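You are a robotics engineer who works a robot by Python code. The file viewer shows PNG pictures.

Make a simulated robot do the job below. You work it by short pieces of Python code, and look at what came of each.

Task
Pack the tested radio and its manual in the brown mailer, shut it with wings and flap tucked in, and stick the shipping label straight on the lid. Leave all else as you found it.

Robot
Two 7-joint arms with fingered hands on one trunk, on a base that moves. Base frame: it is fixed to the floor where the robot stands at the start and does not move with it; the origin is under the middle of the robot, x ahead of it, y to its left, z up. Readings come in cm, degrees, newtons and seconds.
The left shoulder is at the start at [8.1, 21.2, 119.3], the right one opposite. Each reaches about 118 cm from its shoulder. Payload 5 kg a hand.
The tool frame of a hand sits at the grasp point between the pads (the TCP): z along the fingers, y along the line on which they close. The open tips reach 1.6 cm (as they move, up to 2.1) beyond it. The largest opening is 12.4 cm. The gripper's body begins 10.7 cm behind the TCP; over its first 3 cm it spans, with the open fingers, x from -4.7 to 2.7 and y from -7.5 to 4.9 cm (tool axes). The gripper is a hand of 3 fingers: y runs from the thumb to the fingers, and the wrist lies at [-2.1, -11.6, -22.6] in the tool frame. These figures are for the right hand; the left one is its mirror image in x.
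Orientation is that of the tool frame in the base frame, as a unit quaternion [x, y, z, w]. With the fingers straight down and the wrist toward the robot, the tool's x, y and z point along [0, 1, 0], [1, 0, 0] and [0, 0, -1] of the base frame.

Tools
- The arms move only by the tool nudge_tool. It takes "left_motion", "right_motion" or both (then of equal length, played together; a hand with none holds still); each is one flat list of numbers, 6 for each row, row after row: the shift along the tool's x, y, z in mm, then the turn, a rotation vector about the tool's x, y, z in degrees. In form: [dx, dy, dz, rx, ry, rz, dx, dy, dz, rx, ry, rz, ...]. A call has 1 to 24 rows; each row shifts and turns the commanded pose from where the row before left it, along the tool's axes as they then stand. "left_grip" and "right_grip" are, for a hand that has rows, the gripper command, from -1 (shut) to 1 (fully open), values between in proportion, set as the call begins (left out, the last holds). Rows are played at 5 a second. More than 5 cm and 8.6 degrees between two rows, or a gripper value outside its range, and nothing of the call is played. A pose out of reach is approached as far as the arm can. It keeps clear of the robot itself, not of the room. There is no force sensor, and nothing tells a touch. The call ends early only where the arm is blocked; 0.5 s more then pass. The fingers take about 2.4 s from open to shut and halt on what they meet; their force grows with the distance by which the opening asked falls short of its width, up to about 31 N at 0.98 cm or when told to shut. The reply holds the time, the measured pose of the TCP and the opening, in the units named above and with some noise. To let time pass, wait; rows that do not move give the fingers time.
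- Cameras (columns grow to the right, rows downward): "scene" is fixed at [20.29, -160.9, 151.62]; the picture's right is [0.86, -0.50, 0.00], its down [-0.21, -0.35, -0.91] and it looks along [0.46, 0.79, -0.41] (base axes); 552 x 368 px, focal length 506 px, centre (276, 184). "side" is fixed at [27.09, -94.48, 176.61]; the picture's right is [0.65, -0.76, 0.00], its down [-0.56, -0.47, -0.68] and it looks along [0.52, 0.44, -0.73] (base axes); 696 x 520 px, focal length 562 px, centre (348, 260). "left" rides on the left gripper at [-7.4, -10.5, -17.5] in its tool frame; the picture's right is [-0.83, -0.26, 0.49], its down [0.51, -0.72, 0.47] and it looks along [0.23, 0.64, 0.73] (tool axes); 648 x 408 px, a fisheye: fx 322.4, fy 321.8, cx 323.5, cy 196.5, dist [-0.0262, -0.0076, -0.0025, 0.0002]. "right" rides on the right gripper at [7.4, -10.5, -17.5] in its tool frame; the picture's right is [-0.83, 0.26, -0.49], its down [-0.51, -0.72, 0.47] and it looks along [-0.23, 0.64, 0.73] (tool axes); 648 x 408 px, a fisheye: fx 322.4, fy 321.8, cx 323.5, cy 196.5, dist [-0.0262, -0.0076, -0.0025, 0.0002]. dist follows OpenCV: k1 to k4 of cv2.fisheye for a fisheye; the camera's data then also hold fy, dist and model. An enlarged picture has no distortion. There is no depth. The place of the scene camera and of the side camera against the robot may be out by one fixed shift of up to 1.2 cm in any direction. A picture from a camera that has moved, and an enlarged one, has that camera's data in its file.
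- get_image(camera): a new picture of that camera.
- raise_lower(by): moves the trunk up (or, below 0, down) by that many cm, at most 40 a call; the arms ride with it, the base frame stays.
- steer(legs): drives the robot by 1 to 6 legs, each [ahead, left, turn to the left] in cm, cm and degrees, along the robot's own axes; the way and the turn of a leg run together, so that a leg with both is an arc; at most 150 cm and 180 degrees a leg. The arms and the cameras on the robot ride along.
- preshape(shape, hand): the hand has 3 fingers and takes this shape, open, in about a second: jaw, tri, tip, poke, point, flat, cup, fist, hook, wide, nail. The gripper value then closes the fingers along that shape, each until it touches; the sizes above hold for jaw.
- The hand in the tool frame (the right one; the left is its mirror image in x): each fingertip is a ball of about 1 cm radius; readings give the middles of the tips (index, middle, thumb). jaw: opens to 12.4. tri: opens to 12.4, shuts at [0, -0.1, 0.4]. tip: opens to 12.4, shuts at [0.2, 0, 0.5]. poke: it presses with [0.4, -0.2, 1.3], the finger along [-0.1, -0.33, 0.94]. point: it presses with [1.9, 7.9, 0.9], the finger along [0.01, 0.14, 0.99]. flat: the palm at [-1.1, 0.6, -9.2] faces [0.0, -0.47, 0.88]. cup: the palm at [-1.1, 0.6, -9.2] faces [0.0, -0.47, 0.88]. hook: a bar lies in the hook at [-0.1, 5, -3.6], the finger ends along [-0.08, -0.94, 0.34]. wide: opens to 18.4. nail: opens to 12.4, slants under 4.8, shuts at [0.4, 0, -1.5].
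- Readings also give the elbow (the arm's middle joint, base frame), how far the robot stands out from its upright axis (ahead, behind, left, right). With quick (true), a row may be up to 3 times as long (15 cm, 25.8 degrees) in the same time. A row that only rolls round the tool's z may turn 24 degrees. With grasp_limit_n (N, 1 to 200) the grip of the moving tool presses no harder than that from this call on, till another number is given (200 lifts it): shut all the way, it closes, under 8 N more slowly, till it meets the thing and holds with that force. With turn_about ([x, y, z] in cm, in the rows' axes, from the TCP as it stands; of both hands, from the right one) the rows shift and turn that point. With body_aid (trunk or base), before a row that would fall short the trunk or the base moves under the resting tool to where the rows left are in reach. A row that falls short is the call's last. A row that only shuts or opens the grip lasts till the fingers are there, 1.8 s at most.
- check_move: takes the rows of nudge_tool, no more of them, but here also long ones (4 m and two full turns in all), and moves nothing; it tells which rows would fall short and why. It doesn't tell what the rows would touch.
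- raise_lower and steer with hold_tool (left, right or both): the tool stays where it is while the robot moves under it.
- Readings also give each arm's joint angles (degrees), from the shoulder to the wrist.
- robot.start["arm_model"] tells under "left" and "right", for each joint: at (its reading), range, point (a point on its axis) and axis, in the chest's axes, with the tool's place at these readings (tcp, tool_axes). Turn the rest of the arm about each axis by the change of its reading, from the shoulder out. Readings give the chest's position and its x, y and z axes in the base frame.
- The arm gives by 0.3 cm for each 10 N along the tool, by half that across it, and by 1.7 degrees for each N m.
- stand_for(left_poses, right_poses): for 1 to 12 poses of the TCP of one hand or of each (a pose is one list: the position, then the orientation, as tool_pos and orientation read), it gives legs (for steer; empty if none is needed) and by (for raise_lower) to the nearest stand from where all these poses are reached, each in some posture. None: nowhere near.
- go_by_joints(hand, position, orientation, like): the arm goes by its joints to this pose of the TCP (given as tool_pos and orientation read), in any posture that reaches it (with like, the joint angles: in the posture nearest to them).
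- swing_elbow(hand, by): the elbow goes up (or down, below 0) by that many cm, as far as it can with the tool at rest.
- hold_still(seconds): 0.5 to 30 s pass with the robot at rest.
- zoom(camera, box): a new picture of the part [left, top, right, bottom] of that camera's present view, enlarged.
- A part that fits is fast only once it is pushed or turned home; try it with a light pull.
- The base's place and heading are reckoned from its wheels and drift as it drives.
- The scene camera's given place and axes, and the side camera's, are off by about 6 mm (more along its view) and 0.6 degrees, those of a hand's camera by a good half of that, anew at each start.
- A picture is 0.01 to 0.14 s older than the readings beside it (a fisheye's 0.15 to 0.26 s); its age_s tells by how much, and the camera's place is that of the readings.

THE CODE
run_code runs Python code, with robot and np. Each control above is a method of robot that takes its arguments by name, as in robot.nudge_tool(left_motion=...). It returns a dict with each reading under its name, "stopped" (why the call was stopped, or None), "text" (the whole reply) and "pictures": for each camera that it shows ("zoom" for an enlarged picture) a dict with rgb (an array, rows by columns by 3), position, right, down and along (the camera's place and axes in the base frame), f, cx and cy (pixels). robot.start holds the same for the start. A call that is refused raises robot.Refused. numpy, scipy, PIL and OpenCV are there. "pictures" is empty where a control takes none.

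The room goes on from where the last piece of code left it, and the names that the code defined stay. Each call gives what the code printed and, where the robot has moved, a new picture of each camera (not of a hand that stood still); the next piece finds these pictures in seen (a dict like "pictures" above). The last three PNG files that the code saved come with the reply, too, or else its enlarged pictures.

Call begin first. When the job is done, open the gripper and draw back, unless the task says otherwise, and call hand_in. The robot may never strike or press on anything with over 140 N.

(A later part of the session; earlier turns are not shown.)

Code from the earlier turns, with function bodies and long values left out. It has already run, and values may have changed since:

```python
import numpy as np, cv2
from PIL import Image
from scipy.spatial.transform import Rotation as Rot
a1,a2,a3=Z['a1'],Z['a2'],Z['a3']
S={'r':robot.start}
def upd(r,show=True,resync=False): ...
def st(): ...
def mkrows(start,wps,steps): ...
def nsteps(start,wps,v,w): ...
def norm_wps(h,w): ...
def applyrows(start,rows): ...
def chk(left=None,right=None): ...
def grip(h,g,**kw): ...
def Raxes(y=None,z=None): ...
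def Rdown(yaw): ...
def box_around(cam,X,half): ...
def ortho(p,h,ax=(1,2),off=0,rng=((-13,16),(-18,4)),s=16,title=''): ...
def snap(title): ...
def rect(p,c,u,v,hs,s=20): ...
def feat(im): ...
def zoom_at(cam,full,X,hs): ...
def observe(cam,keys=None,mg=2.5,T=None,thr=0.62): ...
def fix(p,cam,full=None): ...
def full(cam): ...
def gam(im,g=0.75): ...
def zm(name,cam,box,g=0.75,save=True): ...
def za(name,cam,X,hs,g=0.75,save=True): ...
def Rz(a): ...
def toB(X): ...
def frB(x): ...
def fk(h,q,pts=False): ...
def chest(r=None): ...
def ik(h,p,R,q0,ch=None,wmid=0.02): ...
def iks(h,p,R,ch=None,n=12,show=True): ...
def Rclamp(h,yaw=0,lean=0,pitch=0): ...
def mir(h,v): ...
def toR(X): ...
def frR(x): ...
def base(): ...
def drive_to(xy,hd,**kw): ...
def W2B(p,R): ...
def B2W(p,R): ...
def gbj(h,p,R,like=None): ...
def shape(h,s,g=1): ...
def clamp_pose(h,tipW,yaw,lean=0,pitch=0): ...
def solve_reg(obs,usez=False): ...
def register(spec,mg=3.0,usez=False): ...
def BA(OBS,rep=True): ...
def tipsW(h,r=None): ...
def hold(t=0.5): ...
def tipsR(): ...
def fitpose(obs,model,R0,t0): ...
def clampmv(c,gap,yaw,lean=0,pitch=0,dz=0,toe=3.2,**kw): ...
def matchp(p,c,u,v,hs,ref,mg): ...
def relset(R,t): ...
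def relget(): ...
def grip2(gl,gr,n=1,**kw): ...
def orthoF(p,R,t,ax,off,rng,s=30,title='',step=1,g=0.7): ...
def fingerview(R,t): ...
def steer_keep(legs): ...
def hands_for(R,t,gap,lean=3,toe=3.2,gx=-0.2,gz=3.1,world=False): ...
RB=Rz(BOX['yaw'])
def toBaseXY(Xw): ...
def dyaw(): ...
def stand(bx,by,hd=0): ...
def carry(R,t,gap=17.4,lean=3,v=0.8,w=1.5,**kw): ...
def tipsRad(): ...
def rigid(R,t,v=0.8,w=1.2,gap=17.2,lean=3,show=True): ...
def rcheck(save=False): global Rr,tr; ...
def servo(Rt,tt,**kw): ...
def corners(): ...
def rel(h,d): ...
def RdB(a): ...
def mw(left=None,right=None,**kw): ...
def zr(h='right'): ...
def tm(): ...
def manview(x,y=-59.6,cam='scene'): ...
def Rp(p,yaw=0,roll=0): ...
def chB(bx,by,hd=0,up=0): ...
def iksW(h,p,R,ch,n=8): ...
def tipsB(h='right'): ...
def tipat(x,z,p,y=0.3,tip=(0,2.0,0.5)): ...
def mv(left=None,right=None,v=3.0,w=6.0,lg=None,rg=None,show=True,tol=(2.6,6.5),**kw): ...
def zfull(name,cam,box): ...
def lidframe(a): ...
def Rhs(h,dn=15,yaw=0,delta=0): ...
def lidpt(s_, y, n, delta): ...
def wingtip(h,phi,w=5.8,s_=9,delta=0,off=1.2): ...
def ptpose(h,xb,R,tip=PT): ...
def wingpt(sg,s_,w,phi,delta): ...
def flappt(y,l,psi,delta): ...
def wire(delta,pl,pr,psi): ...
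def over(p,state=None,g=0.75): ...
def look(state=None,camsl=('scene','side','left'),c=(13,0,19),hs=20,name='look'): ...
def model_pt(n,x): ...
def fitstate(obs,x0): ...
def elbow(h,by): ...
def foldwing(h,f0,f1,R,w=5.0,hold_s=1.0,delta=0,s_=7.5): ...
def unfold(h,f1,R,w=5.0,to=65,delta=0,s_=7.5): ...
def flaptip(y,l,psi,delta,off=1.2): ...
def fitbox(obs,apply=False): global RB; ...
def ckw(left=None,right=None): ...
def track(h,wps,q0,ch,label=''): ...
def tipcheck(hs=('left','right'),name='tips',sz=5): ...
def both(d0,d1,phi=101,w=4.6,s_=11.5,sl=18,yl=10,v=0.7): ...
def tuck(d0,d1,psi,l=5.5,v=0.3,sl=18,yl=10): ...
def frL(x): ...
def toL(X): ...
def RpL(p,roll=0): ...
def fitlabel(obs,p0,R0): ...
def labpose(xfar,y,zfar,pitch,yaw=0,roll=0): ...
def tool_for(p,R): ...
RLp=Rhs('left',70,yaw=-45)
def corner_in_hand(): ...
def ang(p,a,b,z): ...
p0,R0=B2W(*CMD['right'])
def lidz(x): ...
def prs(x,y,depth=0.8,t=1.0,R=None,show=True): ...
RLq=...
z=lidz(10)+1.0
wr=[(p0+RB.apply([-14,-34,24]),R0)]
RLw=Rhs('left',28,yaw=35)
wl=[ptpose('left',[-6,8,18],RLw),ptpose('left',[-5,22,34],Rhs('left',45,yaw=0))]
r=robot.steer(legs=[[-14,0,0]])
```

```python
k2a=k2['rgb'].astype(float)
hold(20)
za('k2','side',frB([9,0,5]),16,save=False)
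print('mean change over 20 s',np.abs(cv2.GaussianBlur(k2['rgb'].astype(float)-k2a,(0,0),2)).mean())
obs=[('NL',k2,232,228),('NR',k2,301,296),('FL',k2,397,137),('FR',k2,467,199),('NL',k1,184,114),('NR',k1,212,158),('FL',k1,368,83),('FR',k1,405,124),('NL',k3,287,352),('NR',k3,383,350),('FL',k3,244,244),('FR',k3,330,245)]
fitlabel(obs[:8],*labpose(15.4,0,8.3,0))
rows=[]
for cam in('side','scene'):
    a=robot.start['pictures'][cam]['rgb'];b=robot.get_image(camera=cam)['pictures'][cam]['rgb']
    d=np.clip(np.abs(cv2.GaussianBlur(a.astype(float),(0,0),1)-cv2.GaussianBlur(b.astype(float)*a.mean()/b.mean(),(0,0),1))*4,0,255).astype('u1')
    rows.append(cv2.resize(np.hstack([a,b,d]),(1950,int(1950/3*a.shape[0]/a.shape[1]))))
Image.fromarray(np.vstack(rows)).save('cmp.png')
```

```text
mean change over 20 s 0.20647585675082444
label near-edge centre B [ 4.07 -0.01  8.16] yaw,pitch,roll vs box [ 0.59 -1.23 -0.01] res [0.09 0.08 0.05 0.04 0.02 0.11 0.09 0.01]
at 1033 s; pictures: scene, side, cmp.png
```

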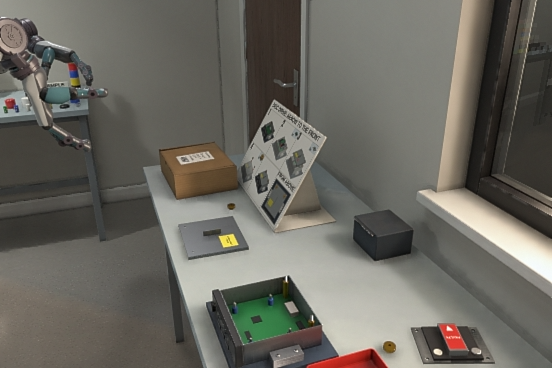

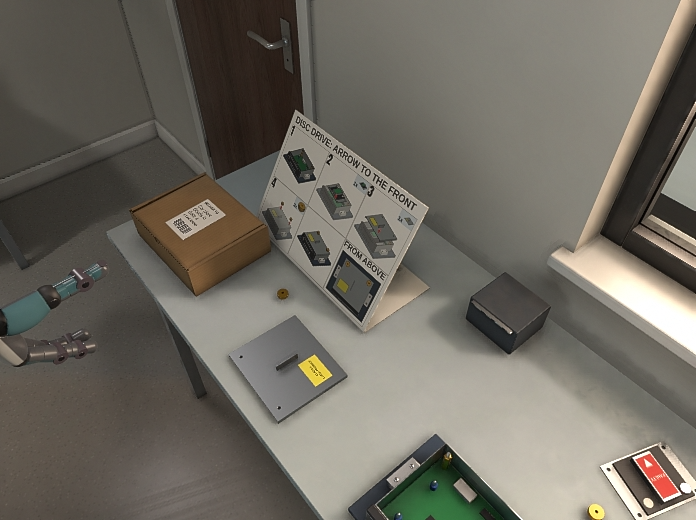

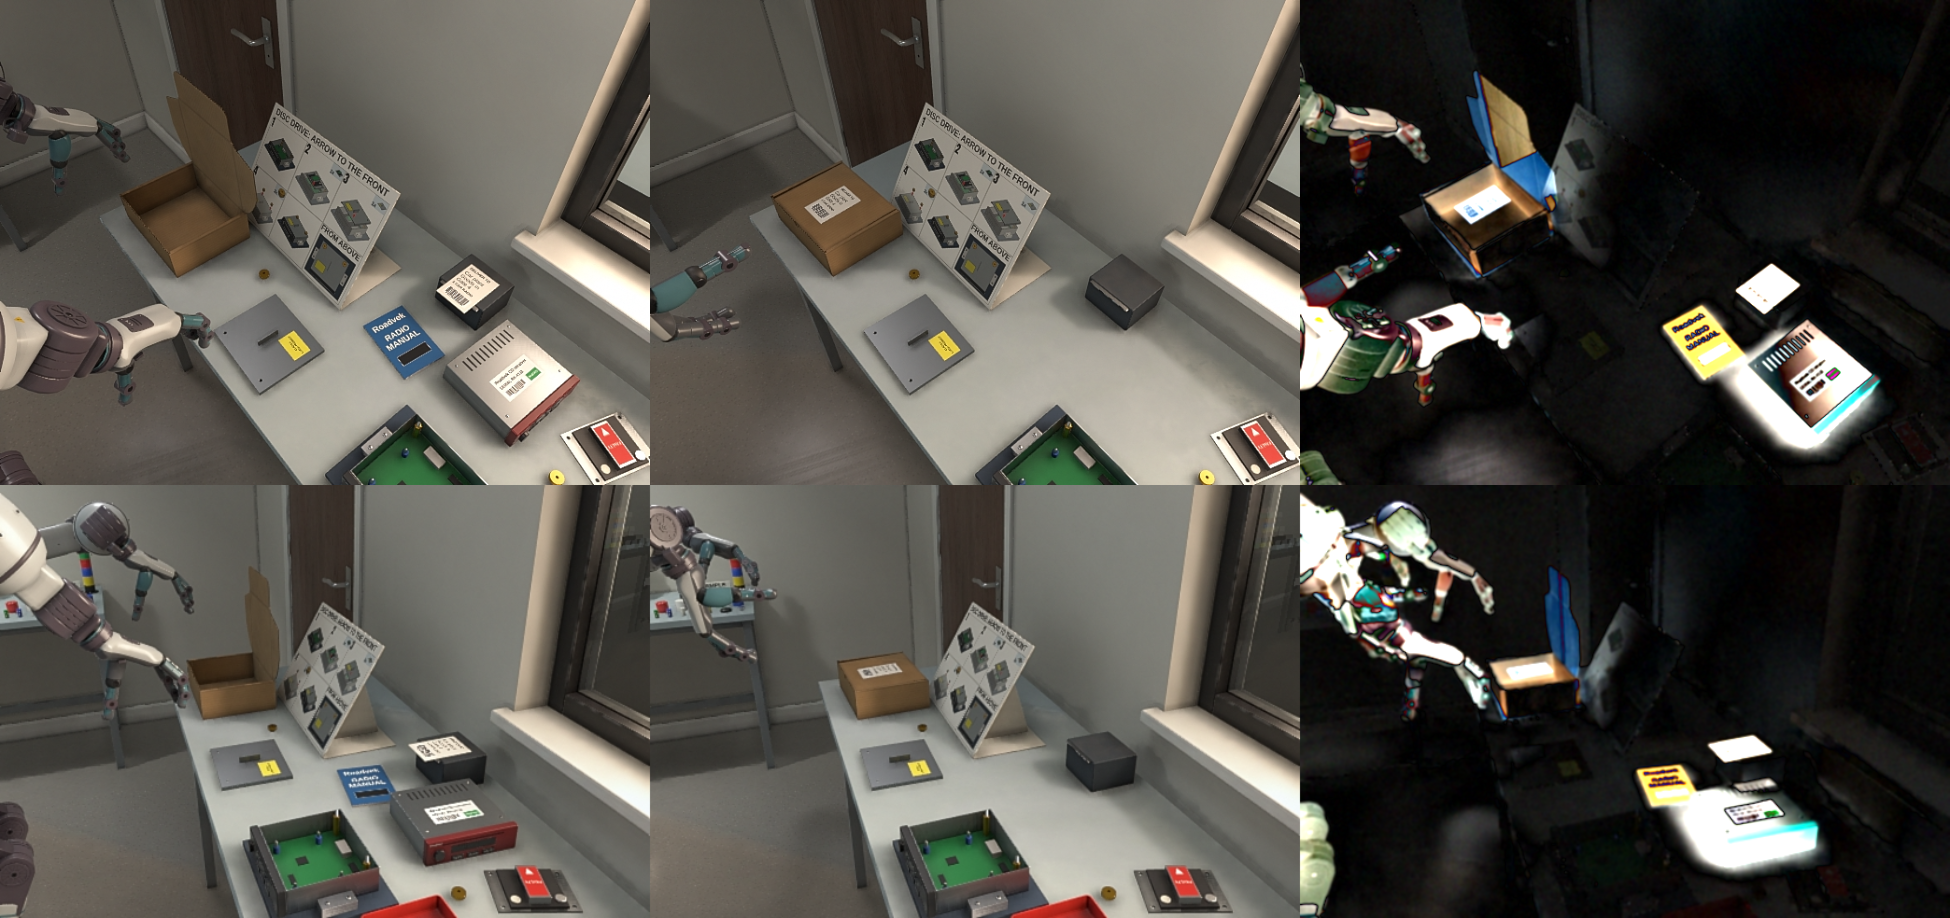

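Request:
hand_in()

```text
Handed in.
```

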